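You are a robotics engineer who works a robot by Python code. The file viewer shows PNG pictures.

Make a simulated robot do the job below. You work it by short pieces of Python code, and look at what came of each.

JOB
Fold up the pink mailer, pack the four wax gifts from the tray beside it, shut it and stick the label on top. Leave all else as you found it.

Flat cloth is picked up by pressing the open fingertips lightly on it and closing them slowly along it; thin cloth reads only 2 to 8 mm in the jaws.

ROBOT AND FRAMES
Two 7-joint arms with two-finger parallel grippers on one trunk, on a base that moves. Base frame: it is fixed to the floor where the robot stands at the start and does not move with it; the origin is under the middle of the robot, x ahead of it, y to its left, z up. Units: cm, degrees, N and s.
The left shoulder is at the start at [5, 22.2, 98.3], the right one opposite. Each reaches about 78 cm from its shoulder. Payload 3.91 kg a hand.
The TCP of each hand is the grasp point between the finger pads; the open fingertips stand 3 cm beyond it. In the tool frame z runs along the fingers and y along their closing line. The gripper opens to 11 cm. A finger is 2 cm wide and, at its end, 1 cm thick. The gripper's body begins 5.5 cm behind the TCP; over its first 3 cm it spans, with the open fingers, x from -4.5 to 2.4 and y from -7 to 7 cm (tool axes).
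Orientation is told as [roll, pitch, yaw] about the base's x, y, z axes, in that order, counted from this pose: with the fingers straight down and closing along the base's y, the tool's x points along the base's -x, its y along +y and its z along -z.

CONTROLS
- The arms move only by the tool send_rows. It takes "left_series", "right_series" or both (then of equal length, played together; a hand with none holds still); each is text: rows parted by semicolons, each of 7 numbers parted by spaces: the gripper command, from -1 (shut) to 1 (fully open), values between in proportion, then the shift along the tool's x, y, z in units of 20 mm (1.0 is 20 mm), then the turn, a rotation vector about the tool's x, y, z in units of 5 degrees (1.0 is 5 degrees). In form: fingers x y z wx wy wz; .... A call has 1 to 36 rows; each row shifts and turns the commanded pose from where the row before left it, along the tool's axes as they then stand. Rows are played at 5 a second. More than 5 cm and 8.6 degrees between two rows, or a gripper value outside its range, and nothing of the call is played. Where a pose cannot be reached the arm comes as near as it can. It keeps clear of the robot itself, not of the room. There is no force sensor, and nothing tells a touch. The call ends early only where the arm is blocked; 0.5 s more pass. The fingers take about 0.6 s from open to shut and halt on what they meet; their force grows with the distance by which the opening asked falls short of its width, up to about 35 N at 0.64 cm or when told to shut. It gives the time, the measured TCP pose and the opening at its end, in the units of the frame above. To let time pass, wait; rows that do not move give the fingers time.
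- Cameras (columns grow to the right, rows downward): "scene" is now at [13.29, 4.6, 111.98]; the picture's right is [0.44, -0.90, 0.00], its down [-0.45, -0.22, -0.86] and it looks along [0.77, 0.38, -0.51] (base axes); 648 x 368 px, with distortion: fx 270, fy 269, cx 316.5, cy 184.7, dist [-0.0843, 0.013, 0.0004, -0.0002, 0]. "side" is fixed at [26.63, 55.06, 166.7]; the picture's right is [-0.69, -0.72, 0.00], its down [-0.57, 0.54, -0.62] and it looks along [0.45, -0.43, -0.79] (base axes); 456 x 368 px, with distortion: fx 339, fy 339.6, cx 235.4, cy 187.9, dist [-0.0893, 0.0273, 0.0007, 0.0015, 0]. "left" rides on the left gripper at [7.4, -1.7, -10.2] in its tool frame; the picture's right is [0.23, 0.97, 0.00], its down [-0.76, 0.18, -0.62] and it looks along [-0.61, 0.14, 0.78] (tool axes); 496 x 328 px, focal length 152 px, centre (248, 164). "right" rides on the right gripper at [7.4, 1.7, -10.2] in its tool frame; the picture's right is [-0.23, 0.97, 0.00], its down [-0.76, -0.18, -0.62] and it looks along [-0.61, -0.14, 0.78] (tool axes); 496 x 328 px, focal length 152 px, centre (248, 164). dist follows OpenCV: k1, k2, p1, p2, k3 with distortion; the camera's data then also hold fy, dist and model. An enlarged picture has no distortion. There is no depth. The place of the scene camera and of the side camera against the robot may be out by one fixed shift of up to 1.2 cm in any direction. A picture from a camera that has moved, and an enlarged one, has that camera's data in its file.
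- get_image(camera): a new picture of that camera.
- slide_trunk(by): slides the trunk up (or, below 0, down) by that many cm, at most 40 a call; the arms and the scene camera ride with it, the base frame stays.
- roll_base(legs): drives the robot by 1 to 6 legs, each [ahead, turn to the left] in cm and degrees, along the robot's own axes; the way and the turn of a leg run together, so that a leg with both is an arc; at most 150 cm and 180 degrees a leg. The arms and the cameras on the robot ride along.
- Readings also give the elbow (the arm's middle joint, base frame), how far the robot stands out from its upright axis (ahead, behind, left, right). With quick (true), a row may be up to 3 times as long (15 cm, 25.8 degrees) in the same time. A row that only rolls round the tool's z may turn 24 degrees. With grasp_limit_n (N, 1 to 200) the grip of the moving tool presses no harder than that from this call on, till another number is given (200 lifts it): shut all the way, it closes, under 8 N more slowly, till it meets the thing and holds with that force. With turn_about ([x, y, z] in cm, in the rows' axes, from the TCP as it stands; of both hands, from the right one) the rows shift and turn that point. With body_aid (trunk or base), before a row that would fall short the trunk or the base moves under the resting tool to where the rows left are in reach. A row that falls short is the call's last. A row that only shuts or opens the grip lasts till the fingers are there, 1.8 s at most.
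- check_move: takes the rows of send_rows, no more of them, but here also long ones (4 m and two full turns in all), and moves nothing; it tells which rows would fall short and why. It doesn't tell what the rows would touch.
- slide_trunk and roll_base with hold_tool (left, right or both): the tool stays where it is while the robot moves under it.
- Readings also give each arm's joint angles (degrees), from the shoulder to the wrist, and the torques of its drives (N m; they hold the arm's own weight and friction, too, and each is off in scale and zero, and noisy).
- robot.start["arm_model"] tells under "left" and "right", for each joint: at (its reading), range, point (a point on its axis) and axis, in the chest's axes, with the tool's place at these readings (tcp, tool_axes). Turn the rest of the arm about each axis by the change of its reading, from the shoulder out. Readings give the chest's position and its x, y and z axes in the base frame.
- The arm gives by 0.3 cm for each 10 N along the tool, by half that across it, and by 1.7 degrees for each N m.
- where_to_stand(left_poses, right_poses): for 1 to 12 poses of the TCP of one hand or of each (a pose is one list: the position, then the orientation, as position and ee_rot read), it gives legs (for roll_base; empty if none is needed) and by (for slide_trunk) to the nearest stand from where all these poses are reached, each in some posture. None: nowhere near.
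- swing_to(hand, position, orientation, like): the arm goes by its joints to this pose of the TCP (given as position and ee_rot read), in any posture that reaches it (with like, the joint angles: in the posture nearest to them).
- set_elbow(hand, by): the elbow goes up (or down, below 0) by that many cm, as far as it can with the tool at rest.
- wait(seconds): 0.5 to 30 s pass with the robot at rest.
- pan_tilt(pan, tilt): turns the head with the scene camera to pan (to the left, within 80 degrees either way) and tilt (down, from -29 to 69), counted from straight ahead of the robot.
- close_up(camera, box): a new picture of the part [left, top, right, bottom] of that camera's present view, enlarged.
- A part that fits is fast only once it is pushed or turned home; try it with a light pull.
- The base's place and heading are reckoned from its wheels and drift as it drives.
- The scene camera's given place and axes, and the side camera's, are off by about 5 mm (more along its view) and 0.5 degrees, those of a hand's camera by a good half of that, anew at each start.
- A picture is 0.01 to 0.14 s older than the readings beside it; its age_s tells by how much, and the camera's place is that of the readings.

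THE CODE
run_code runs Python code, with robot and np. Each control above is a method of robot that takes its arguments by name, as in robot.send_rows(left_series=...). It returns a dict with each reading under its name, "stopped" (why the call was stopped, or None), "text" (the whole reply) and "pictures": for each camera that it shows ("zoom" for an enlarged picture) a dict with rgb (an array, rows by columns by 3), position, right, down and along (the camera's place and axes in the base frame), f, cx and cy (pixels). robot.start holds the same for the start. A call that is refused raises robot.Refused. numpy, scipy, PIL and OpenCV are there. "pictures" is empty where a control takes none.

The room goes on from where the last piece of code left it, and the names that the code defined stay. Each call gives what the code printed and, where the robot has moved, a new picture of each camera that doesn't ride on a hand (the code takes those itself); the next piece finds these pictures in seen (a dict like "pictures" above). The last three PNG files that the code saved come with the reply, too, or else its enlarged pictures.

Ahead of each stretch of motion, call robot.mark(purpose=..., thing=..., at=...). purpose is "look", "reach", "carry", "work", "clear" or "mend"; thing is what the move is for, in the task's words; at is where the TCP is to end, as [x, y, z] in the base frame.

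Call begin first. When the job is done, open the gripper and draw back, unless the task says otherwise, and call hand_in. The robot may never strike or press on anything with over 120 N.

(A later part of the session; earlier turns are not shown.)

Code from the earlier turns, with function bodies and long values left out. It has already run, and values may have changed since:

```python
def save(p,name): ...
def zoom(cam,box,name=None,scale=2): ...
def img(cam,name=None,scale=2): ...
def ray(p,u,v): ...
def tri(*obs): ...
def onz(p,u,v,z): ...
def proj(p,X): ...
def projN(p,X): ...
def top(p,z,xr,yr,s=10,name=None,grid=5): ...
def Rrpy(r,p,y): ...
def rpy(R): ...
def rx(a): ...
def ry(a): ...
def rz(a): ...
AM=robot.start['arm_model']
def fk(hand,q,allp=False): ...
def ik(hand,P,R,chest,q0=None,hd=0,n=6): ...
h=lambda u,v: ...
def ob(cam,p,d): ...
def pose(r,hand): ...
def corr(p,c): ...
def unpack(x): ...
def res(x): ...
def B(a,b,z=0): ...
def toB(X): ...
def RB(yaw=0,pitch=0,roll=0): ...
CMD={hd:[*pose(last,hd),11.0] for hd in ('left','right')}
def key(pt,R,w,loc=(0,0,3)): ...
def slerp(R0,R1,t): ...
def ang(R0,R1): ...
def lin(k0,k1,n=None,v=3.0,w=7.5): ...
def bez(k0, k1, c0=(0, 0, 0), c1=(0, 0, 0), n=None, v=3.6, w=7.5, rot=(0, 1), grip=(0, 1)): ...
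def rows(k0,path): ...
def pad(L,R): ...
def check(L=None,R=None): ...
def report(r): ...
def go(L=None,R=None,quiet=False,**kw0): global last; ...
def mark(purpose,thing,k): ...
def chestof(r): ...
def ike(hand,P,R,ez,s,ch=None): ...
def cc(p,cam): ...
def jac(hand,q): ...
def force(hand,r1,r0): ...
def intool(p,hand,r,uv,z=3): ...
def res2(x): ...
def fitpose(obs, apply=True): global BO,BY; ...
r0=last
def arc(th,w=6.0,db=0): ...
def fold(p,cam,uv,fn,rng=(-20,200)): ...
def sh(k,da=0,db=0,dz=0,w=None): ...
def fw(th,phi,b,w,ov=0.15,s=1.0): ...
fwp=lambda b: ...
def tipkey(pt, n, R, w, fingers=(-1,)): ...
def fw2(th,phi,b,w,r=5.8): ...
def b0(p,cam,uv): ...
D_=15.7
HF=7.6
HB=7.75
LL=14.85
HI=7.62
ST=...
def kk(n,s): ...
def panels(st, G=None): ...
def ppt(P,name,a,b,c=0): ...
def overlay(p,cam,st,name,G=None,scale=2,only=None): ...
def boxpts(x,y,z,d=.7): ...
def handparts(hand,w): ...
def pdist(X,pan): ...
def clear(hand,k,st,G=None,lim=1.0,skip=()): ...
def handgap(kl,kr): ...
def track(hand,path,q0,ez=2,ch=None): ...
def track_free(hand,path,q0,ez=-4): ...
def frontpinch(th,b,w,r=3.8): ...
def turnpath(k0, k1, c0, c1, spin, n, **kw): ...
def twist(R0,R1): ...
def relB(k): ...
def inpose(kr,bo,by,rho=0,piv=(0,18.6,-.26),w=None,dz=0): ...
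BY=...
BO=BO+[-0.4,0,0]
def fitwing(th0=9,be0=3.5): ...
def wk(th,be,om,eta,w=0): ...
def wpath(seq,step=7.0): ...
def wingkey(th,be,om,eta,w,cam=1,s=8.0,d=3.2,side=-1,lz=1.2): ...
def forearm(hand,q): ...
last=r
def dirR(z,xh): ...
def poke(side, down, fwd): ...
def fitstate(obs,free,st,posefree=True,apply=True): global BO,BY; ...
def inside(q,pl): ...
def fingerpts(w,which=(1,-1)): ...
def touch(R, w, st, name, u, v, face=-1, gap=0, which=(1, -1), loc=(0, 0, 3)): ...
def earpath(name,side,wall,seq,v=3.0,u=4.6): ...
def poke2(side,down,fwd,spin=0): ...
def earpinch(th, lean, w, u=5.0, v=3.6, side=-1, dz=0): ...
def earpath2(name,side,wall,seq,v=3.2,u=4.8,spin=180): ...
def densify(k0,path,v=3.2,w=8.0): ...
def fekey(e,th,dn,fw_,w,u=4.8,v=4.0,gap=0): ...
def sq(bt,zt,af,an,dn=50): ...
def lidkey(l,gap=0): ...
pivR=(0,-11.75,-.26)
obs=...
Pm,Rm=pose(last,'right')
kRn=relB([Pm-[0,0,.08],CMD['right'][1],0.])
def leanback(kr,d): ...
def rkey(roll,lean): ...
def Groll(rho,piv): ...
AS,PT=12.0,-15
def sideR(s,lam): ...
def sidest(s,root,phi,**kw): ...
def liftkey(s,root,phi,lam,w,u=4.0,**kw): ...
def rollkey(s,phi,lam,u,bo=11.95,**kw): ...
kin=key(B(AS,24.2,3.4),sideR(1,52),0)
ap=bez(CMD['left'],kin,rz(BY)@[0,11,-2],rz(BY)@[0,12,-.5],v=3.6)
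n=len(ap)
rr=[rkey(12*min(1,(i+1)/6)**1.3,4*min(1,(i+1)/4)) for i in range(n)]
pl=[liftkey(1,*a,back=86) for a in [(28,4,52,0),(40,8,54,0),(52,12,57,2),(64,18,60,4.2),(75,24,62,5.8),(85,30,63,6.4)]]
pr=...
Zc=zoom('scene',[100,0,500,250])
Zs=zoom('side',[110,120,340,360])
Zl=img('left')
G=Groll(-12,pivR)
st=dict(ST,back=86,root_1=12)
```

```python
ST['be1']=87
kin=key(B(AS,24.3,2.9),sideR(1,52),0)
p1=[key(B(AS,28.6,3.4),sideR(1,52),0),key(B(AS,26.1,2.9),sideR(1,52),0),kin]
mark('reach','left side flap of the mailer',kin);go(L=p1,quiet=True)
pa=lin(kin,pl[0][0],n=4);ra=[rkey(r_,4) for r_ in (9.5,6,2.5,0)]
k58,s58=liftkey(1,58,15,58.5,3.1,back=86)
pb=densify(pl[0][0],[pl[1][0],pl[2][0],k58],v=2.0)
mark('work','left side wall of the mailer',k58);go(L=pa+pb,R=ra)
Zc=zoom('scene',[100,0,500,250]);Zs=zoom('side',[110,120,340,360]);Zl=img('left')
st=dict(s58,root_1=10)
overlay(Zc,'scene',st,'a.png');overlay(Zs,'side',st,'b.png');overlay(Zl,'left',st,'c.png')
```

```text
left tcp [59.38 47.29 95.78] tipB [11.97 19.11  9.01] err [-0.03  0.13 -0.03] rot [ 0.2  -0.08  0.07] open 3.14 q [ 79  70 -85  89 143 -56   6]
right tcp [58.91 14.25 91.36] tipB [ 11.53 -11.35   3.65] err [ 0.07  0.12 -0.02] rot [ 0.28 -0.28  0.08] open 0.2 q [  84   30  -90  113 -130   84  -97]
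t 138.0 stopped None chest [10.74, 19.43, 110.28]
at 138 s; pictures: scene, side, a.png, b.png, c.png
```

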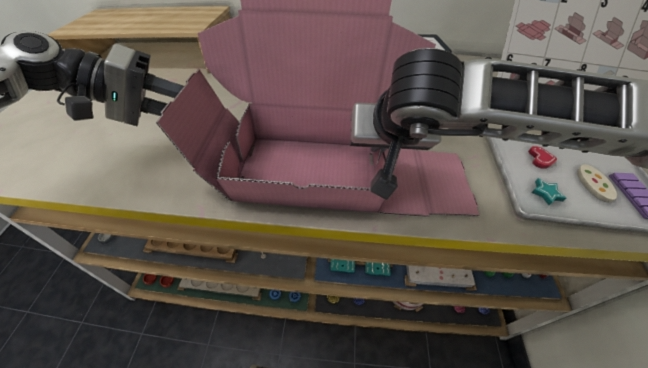

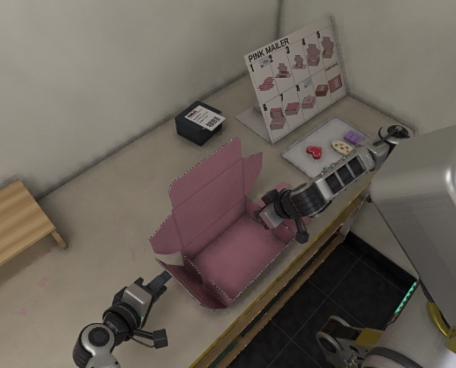

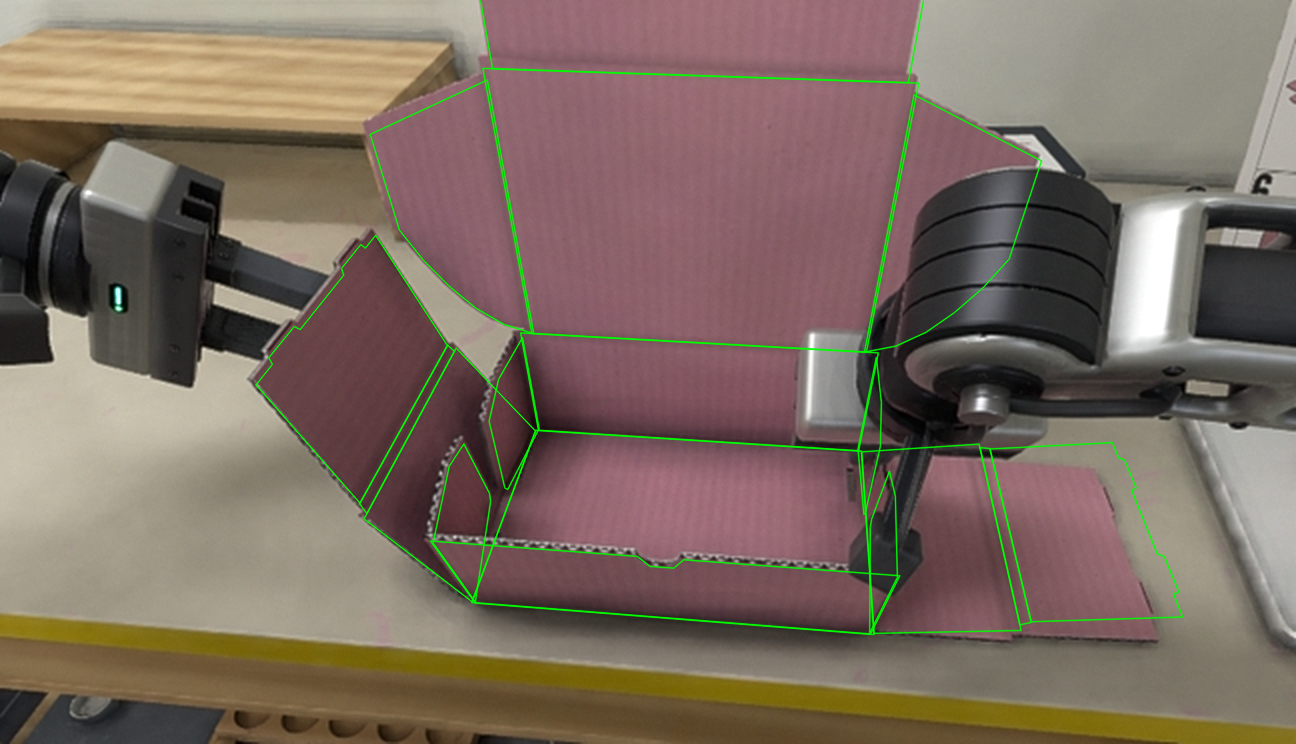

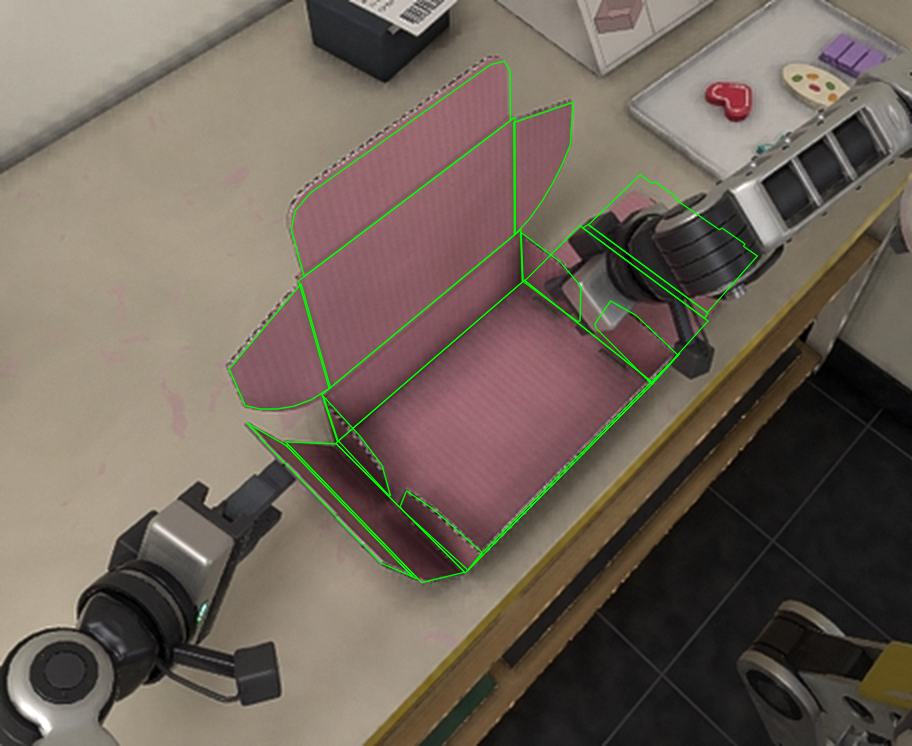

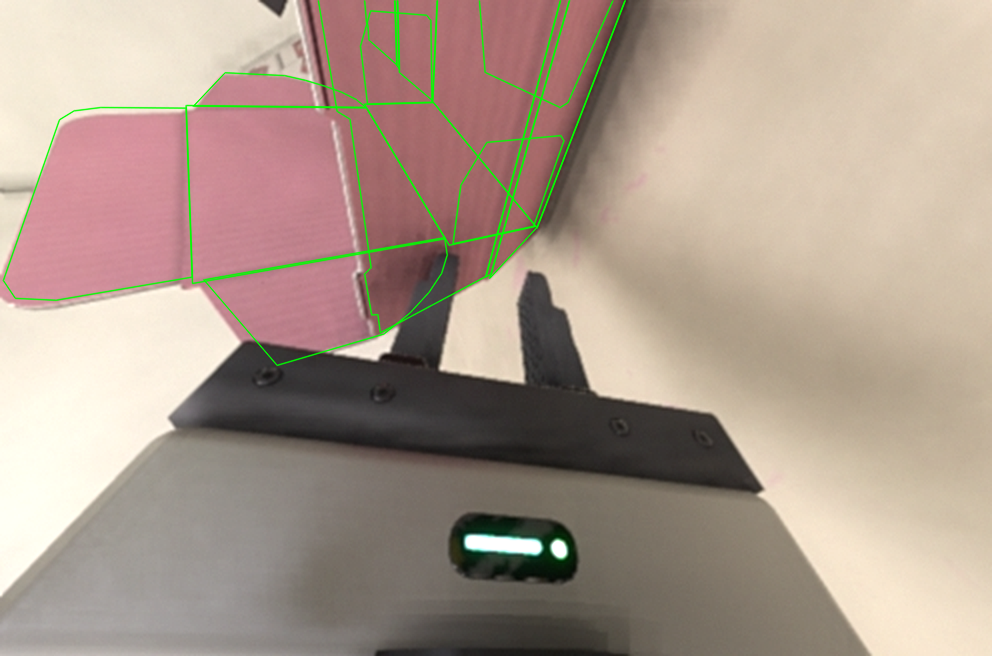

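```python
pc=densify(CMD['left'],[k for k,s in pl[3:]+pr[:3]],v=1.8,w=6)
mark('work','left side wall of the mailer',pc[-1]);go(L=pc)
Zc=zoom('scene',[150,20,450,230]);Zs=zoom('side',[110,150,300,340]);Zl=img('left')
st=dict(pr[2][1],back=86)
overlay(Zc,'scene',st,'a.png');overlay(Zs,'side',st,'b.png');overlay(Zl,'left',st,'c.png')
```

```text
left tcp [59.72 37.45 95.42] tipB [12.05  9.74  8.07] err [0.07 0.09 0.15] rot [-0.35 -0.27  0.08] open 6.81 q [ 93  59 -97 101 117 -46  36]
right tcp [58.91 14.11 91.36] tipB [ 11.52 -11.51   3.65] err [ 0.07 -0.02 -0.02] rot [-0.05 -0.3  -0.15] open 0.2 q [  84   30  -91  113 -130   84  -96]
t 140.7 stopped None chest [10.69, 19.36, 110.4]
at 141 s; pictures: scene, side, a.png, b.png, c.png
```

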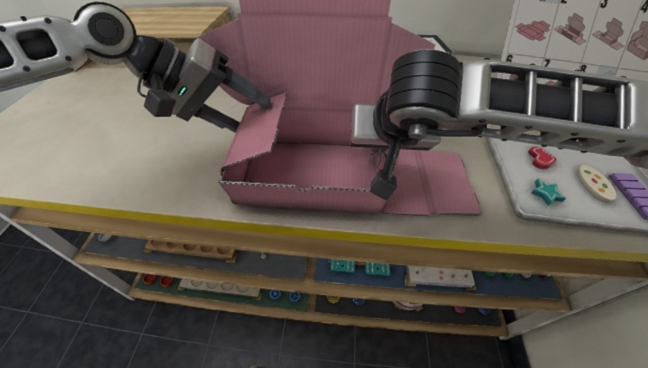

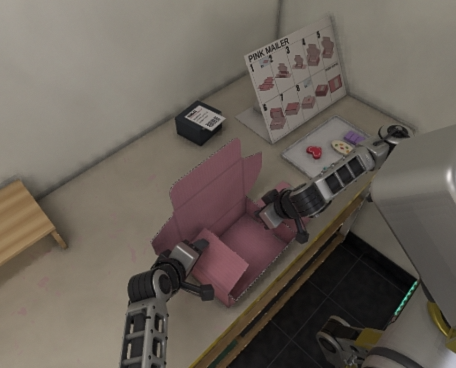

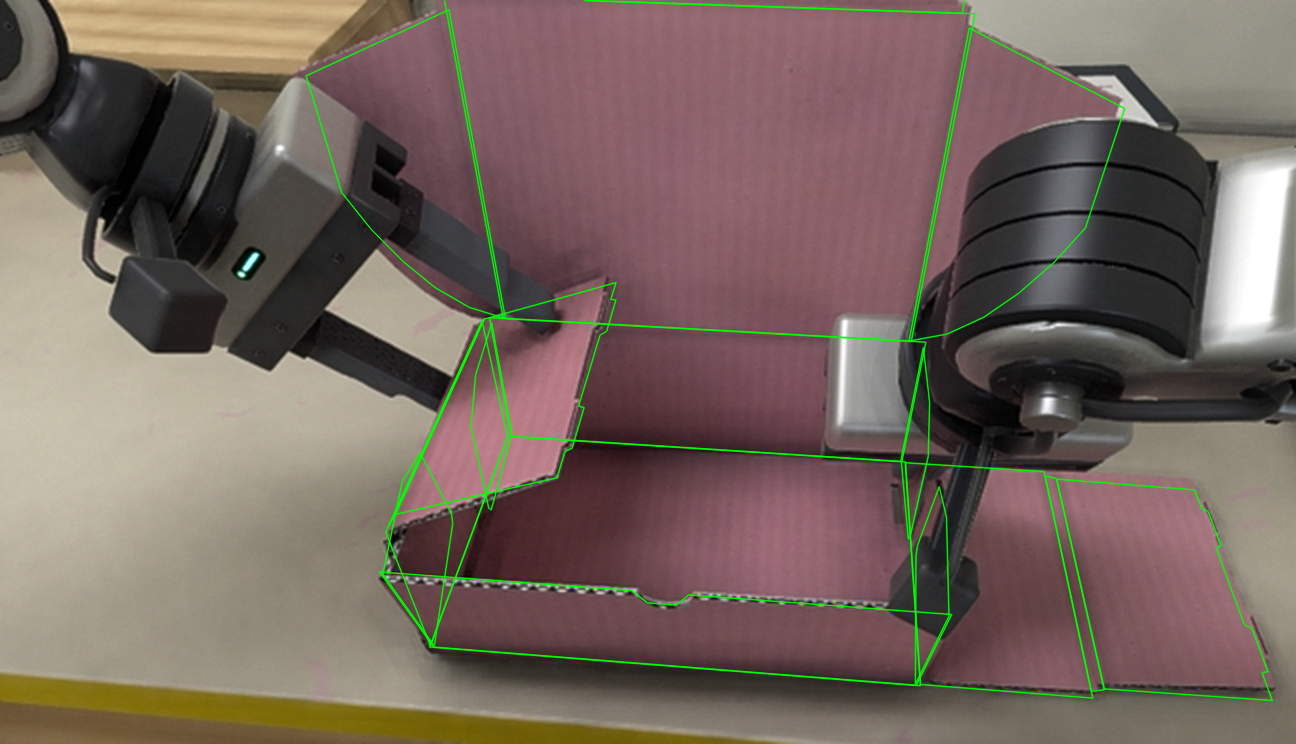

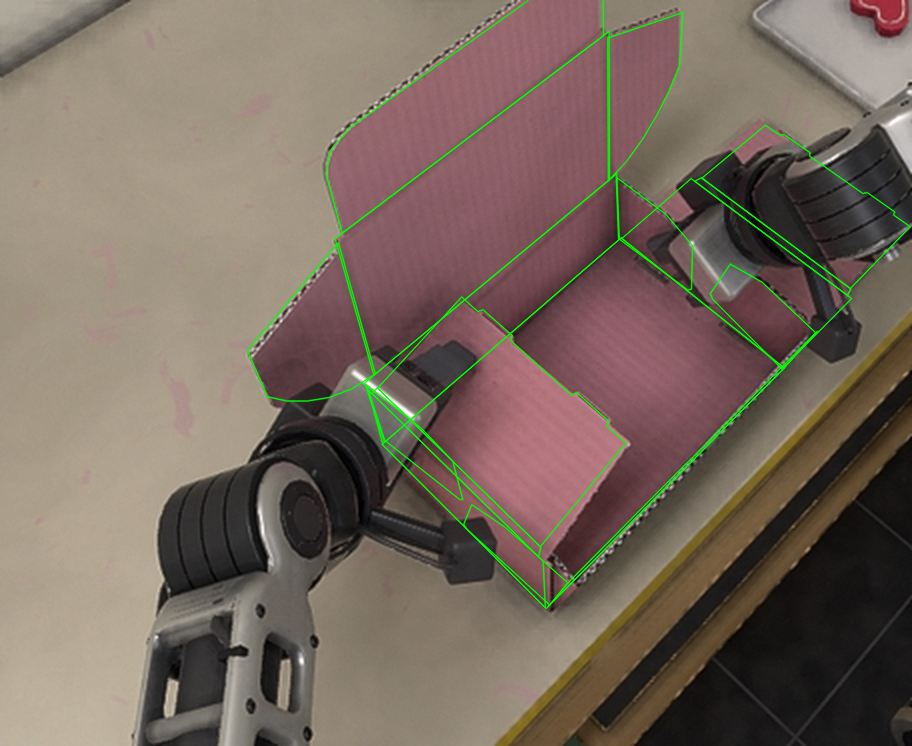

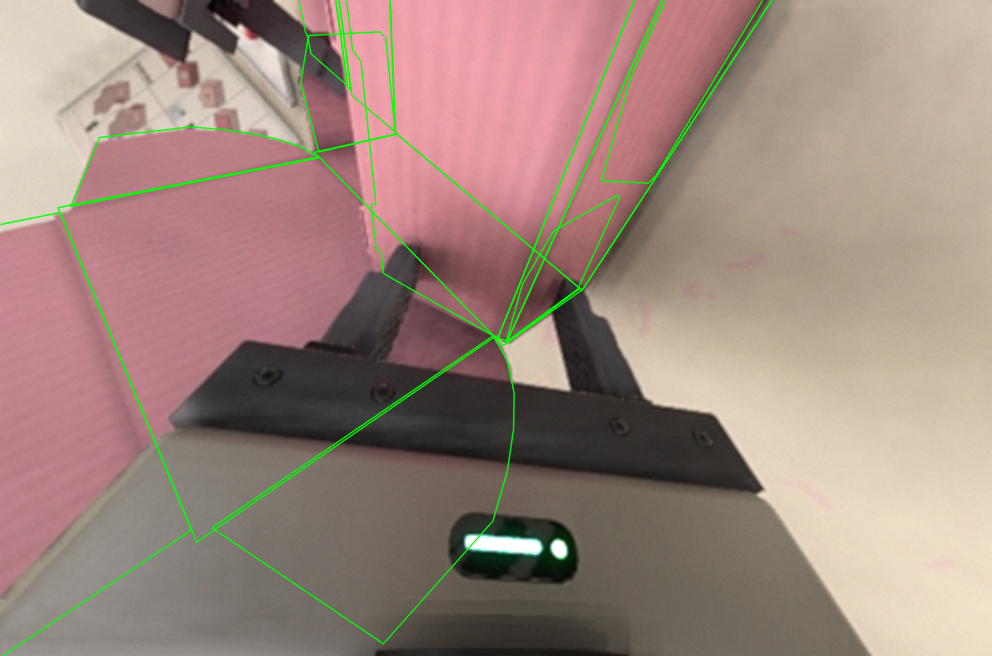

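```python
pd=densify(CMD['left'],[k for k,s in pr[3:7]],v=1.5,w=6)
rd=[rkey(0,2),rkey(0,0),sh(rkey(0,0),dz=-.15)]
mark('work','left side wall of the mailer',pd[-1]);go(L=pd,R=rd)
Zc=zoom('scene',[180,70,380,230]);Zs=zoom('side',[150,210,290,330]);Zl=img('left');Zr=img('right')
st=dict(pr[6][1],back=90,front=80)
overlay(Zc,'scene',st,'a.png');overlay(Zs,'side',st,'b.png');overlay(Zl,'left',st,'c.png')
```

```text
left tcp [59.62 35.35 94.33] tipB [11.91  9.45  6.2 ] err [-0.09 -0.53  2.52] rot [-3.55 -0.72 -0.26] open 4.71 q [ 108   38 -110  102   90  -68   63]
right tcp [58.58 14.05 90.99] tipB [ 11.35 -11.56   3.4 ] err [ 0.16 -0.07  0.19] rot [ 0.08 -0.09 -0.25] open 0.2 q [  83   30  -92  115 -136   84  -93]
t 142.9 stopped None chest [10.46, 19.35, 110.57]
at 143 s; pictures: scene, side, a.png, b.png, c.png
```

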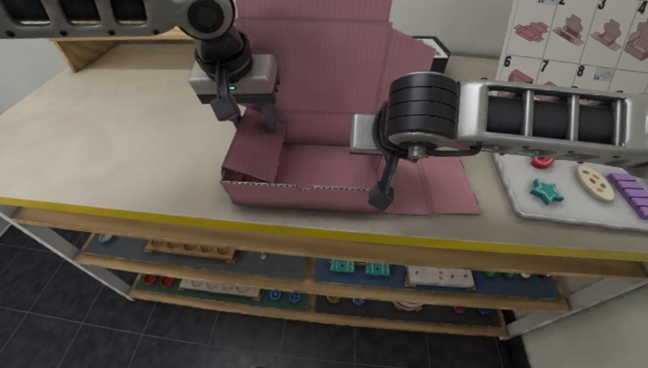

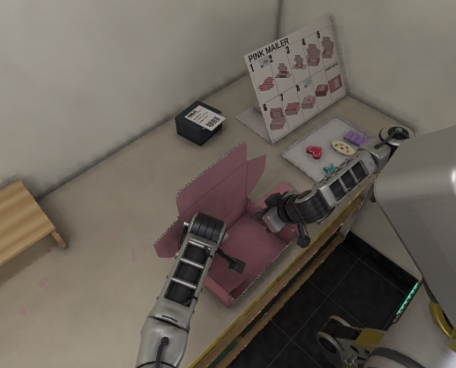

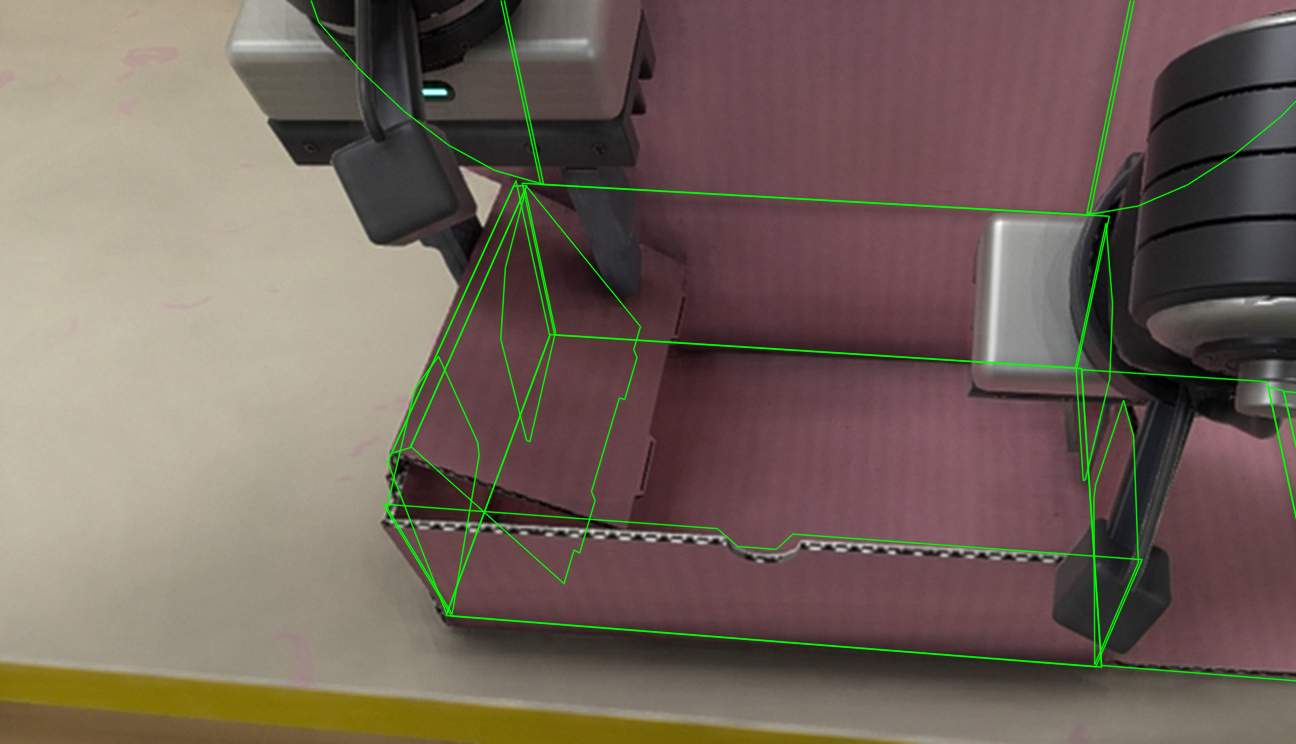

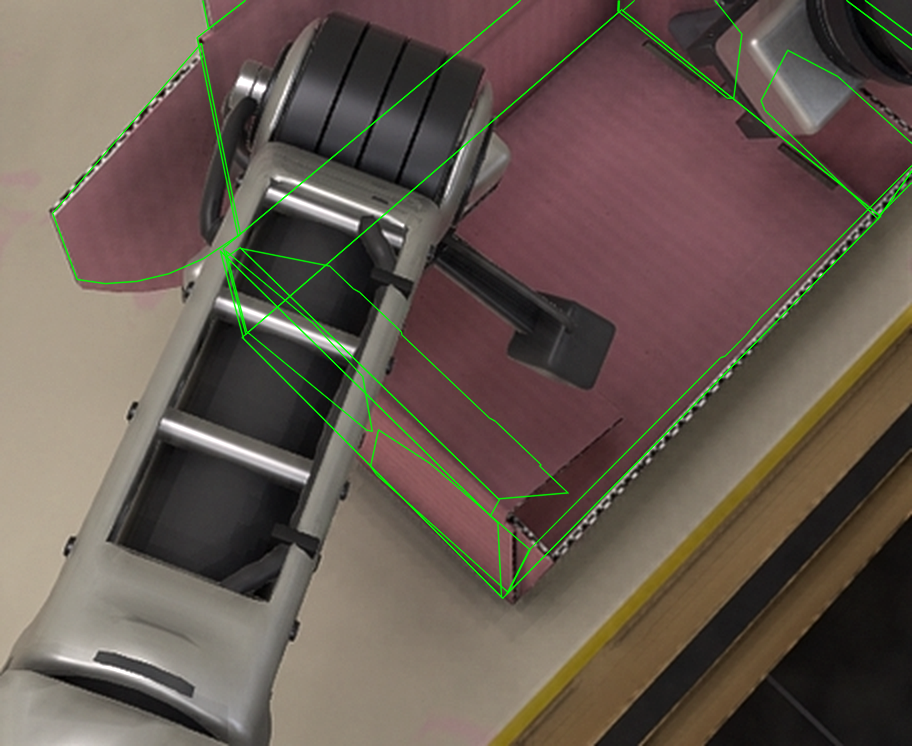

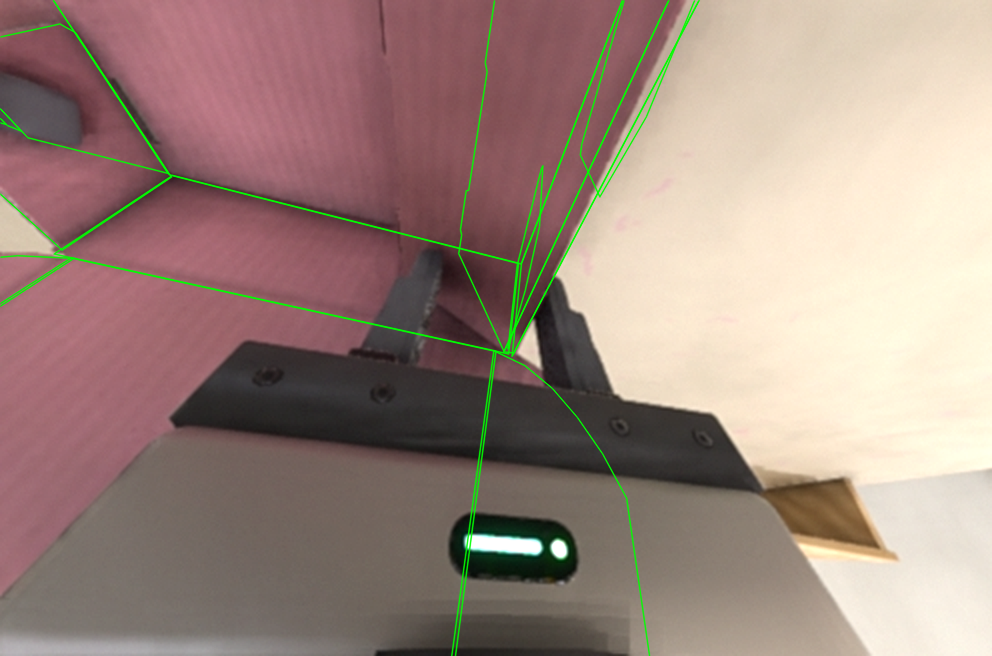

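```python
Za=zoom('scene',[225,170,285,215],'a.png');Zb=zoom('side',[205,275,250,315],'b.png')
print(force('left',last,r0) if False else '', last['left_joint torques'])
Pm,Rm=pose(last,'left');print(toB(Pm),rpy(rz(-BY)@Rm))
kE=[Pm+[0,0,-.15],slerp(CMD['left'][1],Rm,.8),5.0]
mark('mend','left side flap, stuck on the way down',kE);go(L=lin(CMD['left'],kE,n=2))
Zc=zoom('scene',[225,170,285,215],'c.png')
```

```text
[-4.38, -2.42, -8.91, 0.67, -0.4, -1.74, -0.29]
[11.1   9.64  9.08] [ -3.7  -15.6    0.71]
left tcp [59.64 35.35 94.37] tipB [11.91  9.5   6.23] err [ 0.02 -0.    0.19] rot [0.24 0.29 0.11] open 5.04 q [ 109   37 -111  102   91  -69   64]
right tcp [58.44 14.19 91.14] tipB [ 11.21 -11.4    3.55] err [0.02 0.07 0.34] rot [ 0.55  0.03 -0.37] open 0.2 q [  84   31  -92  116 -136   84  -93]
t 146.7 stopped None chest [10.7, 19.44, 110.34]
at 147 s; pictures: scene, side, a.png, b.png, c.png
```

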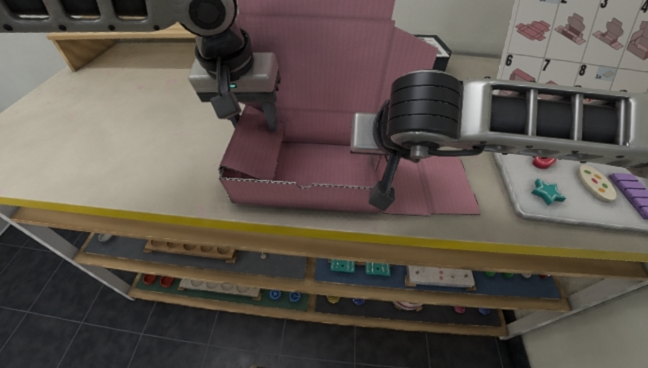

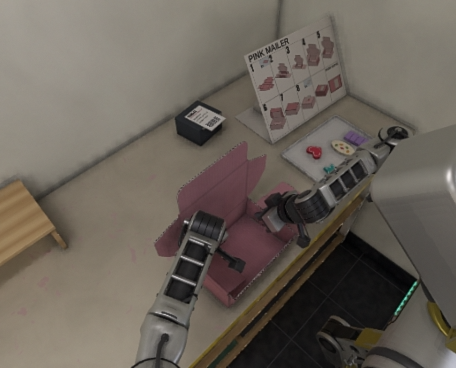

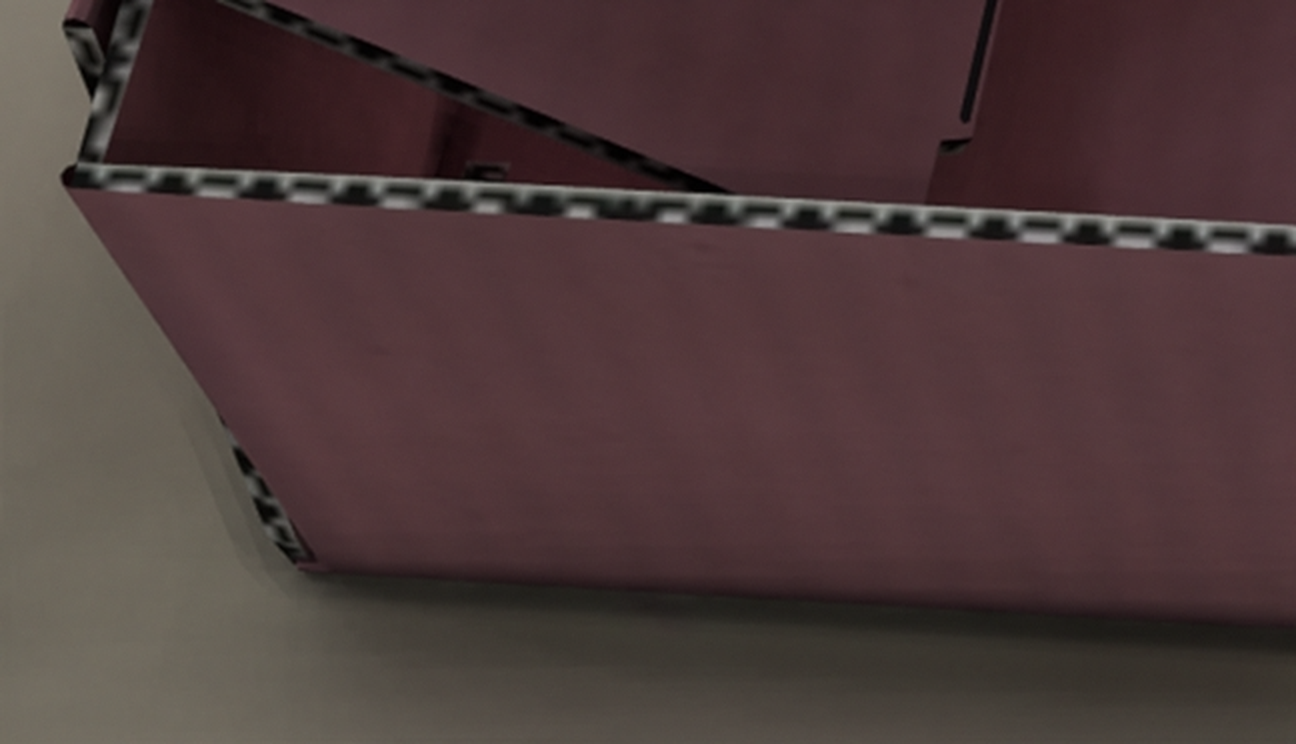

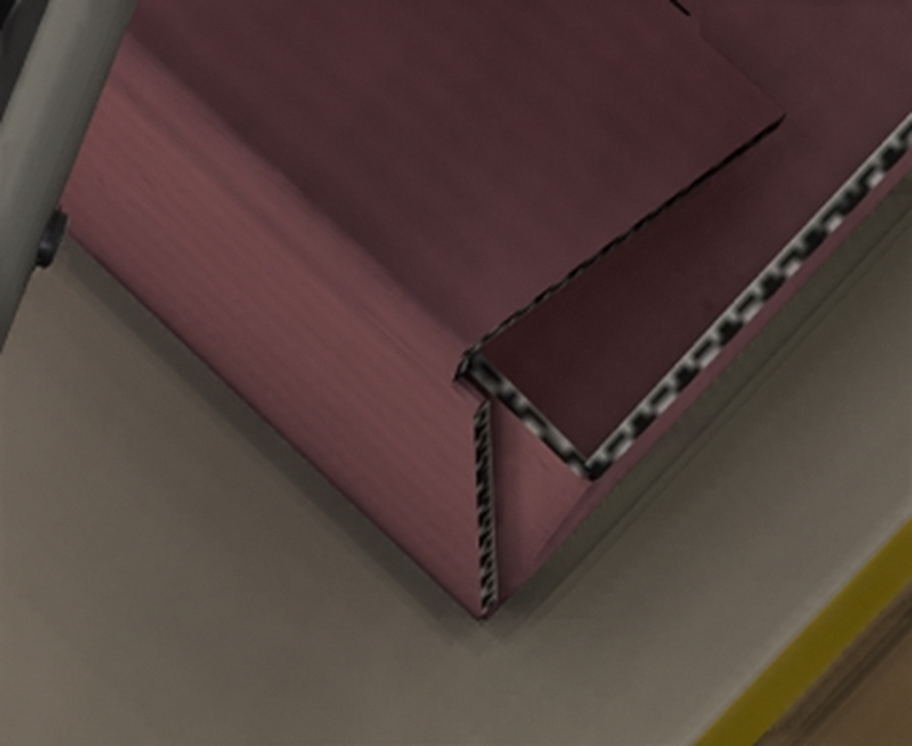

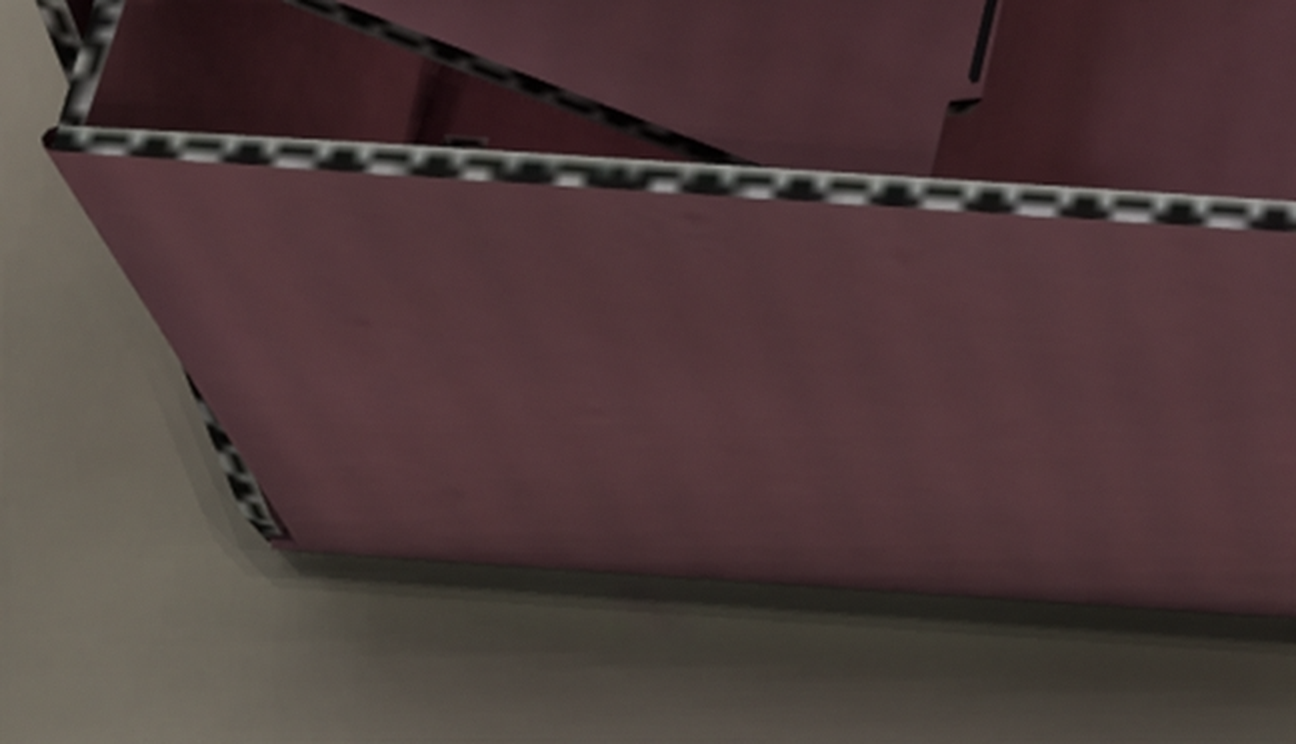

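```python
Zc=zoom('scene',[180,70,480,240]);Zs=zoom('side',[150,170,330,330]);Zl=img('left')
st=dict(sidest(1,90,117),back=90,front=77.5)
overlay(Zc,'scene',st,'a.png');overlay(Zs,'side',st,'b.png');overlay(Zl,'left',st,'c.png')
def eartop(z,w,down=88,b=-11.55): return key(B(7.85,b,z),poke(-1,down,0),w)
kq=rkey(0,8)
kq2=[kq[0],kq[1],2.0]
kT=eartop(9.0,10.5)
stL=dict(st,back=78)
pt=bez(kq2,kT,-kq[1][:,2]*6,[0,0,3],n=13,rot=(.15,1),grip=(.45,1))
for k in pt: print(toB(k[0]+k[1]@[0,0,3]).round(1),round(k[2],1),clear('right',k,stL,lim=.9),handgap(CMD['left'],k))
pp=[eartop(7.9,10.5),eartop(7.65,8.6),eartop(7.35,6.9),eartop(7.0,5.3)]
for k,th in zip(pp,(77,82,86,90)): print(th,clear('right',k,dict(st,back=th,front=th),lim=1.2))
check(R=[rkey(0,4),kq,kq2]+pt+pp)
print(AM['right']['range']);print(track_free('right',(pt+pp)[::2],last['right_joint angles']))
```

```text
[ 11.5 -11.5   4.3] 2.0 ['f+/be_1 0.8', 'f-/be_1 0.9'] 8.7
[ 11.3 -11.5   4.7] 2.0 ['f+/be_1 0.8', 'f-/be_1 0.9'] 8.7
[ 10.9 -11.6   5.2] 2.0 ['f+/be_1 0.6', 'f-/be_1 0.9'] 8.5
[ 10.5 -11.7   5.8] 2.0 ['f+/be_1 0.3', 'f-/be_1 0.8'] 8.0
[ 10.  -11.8   6.4] 2.0 ['f+/be_1 0.1'] 7.7
[  9.6 -11.9   7.1] 2.2 ['f+/be_1 0.1'] 7.7
[  9.2 -11.9   7.8] 3.4 ['f+/be_1 0.8'] 7.2
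[  8.8 -11.9   8.5] 4.6 [] 5.5
[  8.5 -11.9   9.2] 5.7 [] 4.3
[  8.2 -11.8   9.8] 6.9 [] 4.3
[  8.1 -11.8   9.9] 8.1 [] 4.5
[  8.  -11.7   9.4] 9.3 [] 4.7
[  7.8 -11.6   9. ] 10.5 [] 5.4
77 ['f+/be_1 0.0', 'f-/fe_1 0.0']
82 ['f+/be_1 -0.1', 'f-/fe_1 -0.1']
86 ['f+/be_1 -0.1', 'f-/fe_1 -0.1']
90 ['f+/be_1 -0.1', 'f-/fe_1 -0.1', 'body/lid 0.7', 'body/wing_1 0.7']
check: every row is in reach
[[-66.0, 170.0], [-23.0, 147.0], [-147.0, 147.0], [2.0, 144.0], [-164.0, 164.0], [-115.0, 115.0], [-172.0, 172.0]]
[(0.0, array([  81,   30,  -83,  110, -127,   88, -102])), (0.0, array([  81,   28,  -81,  109, -124,   93,  -95])), (0.0, array([  81,   25,  -76,  106, -119,  100,  -81])), (0.0, array([  81,   23,  -72,  102, -114,  106,  -67])), (0.0, array([  80,   21,  -67,   98, -109,  111,  -53])), (0.0, array([  80,   20,  -64,   94, -104,  112,  -38])), (0.0, array([ 80,  22, -65,  91, -99, 109, -24])), (0.0, array([ 80,  23, -68,  91, -98, 106, -24])), (0.0, array([ 80,  23, -70,  92, -98, 105, -24]))]
at 147 s; pictures: scene, side, a.png, b.png, c.png
```

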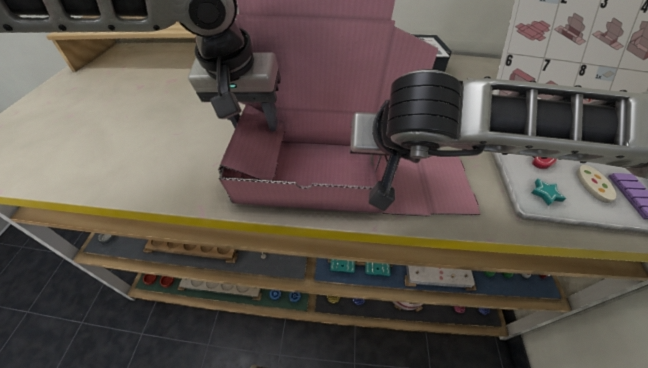

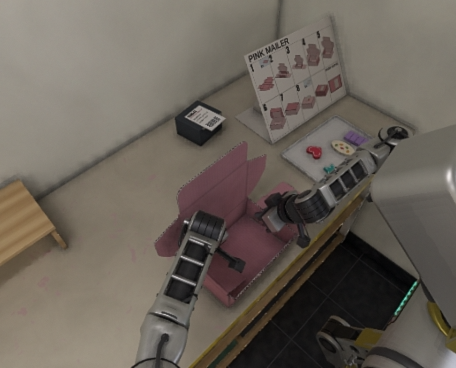

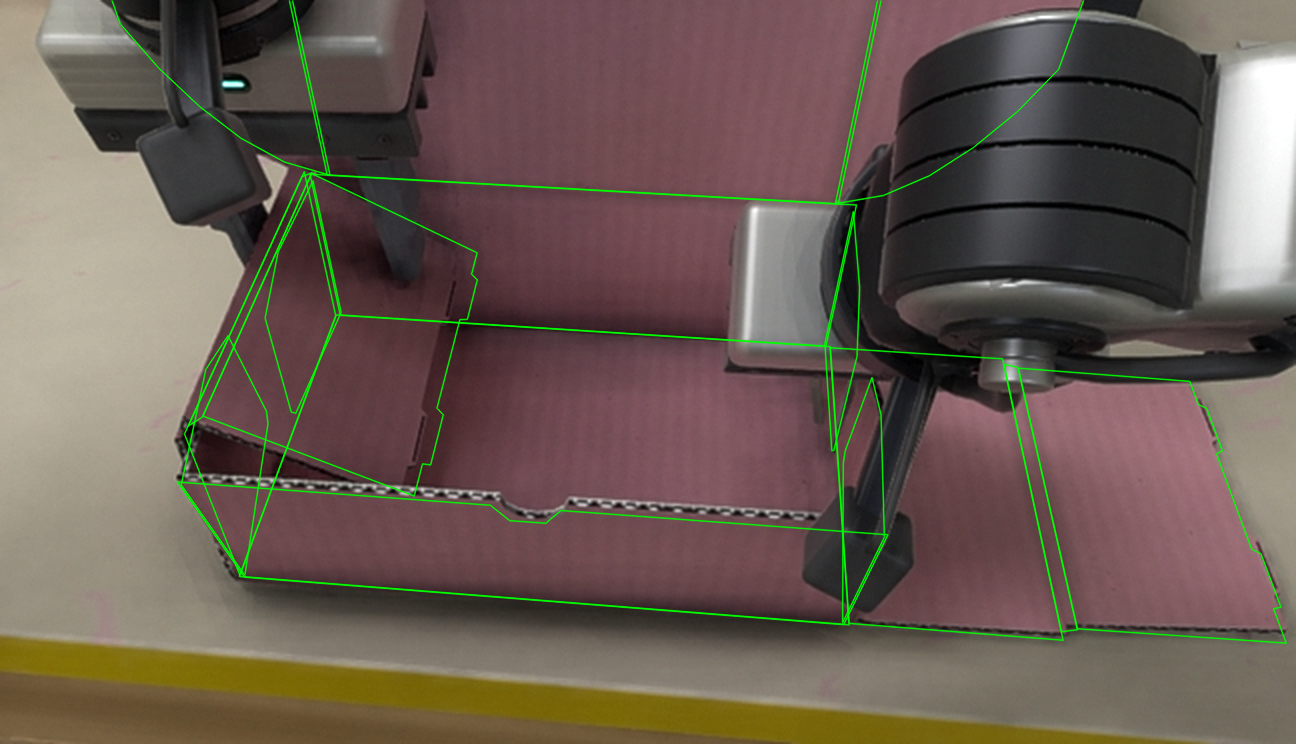

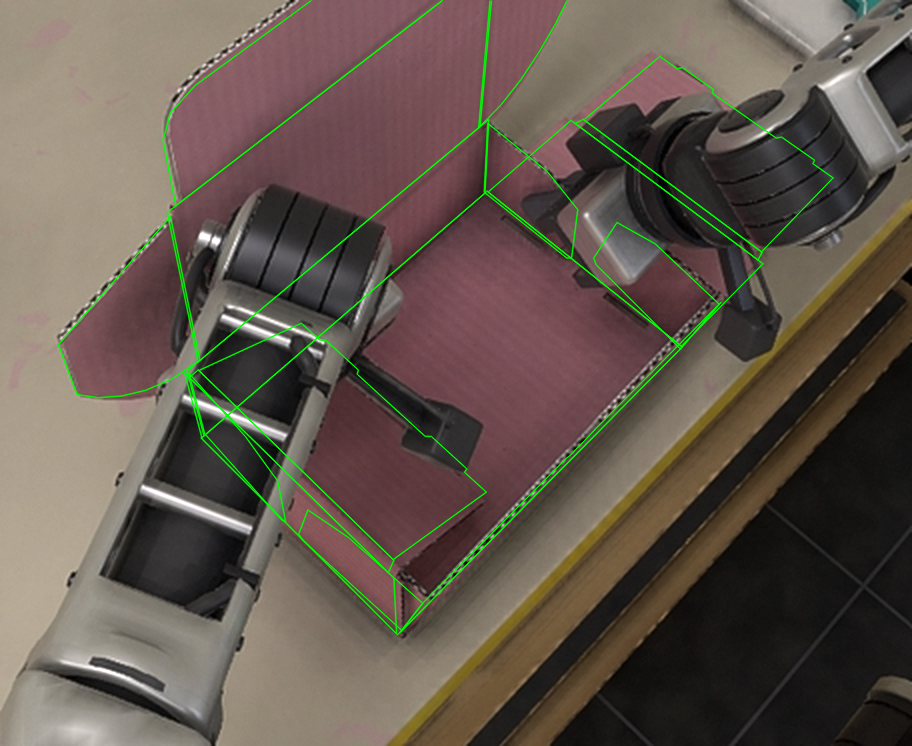

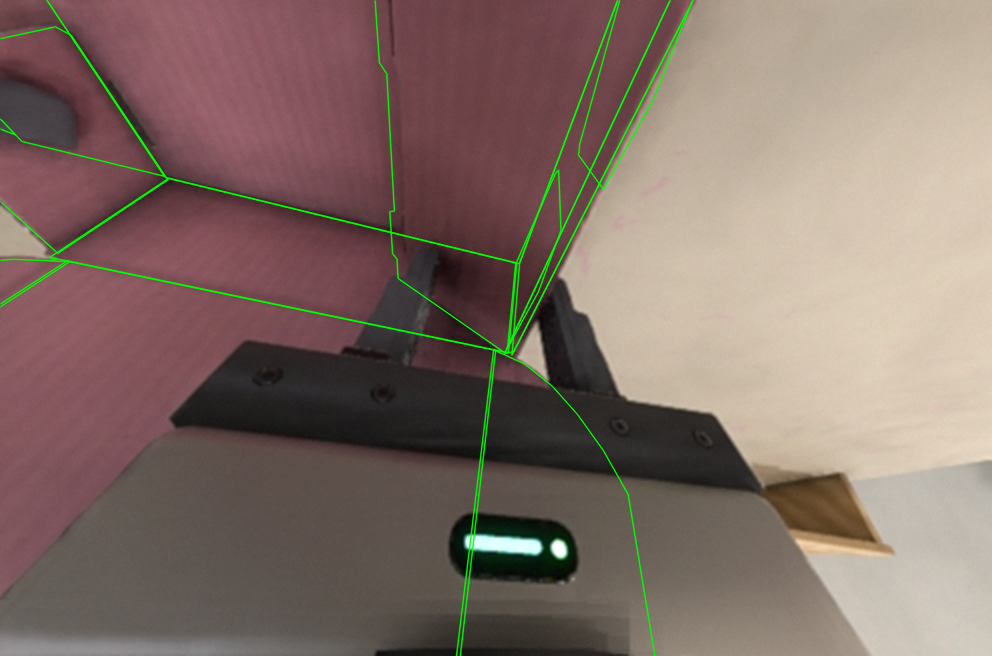

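```python
def eartop(z,w,down=85,b=-11.55,a=7.95): return key(B(a,b,z),poke(-1,down,0),w)
kT=eartop(9.0,10.5)
kq2=[kq[0],kq[1],2.2];kq3=[kq[0]-kq[1][:,2]*3.0+[0,0,.8],kq[1],2.6]
pt=bez(kq3,kT,-kq[1][:,2]*3+[0,0,1],[0,0,2.5],n=12,rot=(.04,1),grip=(.3,1))
for k in pt: print(toB(k[0]+k[1]@[0,0,3]).round(1),round(k[2],1),clear('right',k,stL,lim=.9),handgap(CMD['left'],k))
p0=[rkey(0,2),rkey(0,5),kq,kq2,kq3]
r=check(R=p0+pt)
mark('mend','right ears, to hold both end walls upright',kT);go(R=p0+pt)
Zc=zoom('scene',[180,70,480,240]);Zs=zoom('side',[150,170,330,330]);Zr=img('right')
overlay(Zc,'scene',stL,'a.png');overlay(Zs,'side',stL,'b.png');overlay(Zr,'right',stL,'c.png')
```

```text
[ 10.  -11.6   7.5] 2.6 [] 8.8
[  9.8 -11.7   7.8] 2.6 [] 8.5
[  9.5 -11.8   8.1] 2.6 [] 8.1
[  9.2 -11.8   8.5] 3.0 [] 8.0
[  8.9 -11.9   8.9] 3.9 [] 8.1
[  8.6 -11.9   9.4] 4.9 [] 7.1
[  8.4 -11.9   9.9] 5.8 [] 5.8
[  8.2 -11.9  10.4] 6.7 [] 5.2
[  8.2 -11.8  10. ] 7.7 [] 5.0
[  8.2 -11.8   9.6] 8.6 [] 5.1
[  8.1 -11.7   9.3] 9.6 [] 5.4
[  8.  -11.5   9. ] 10.5 [] 6.2
check: every row is in reach
left tcp [59.75 35.39 94.29] tipB [12.03  9.54  6.15] err [0.13 0.04 0.11] rot [0.34 0.1  0.04] open 5.06 q [ 110   37 -111  102   91  -69   63]
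right tcp [57.02 13.92 97.25] tipB [  7.91 -11.45   9.01] err [-0.04  0.1   0.01] rot [ 0.1 -0.1  0.2] open 10.5 q [ 88  26 -76  92 -89  99 -24]
t 151.5 stopped None chest [10.68, 19.29, 109.85]
at 152 s; pictures: scene, side, a.png, b.png, c.png
```

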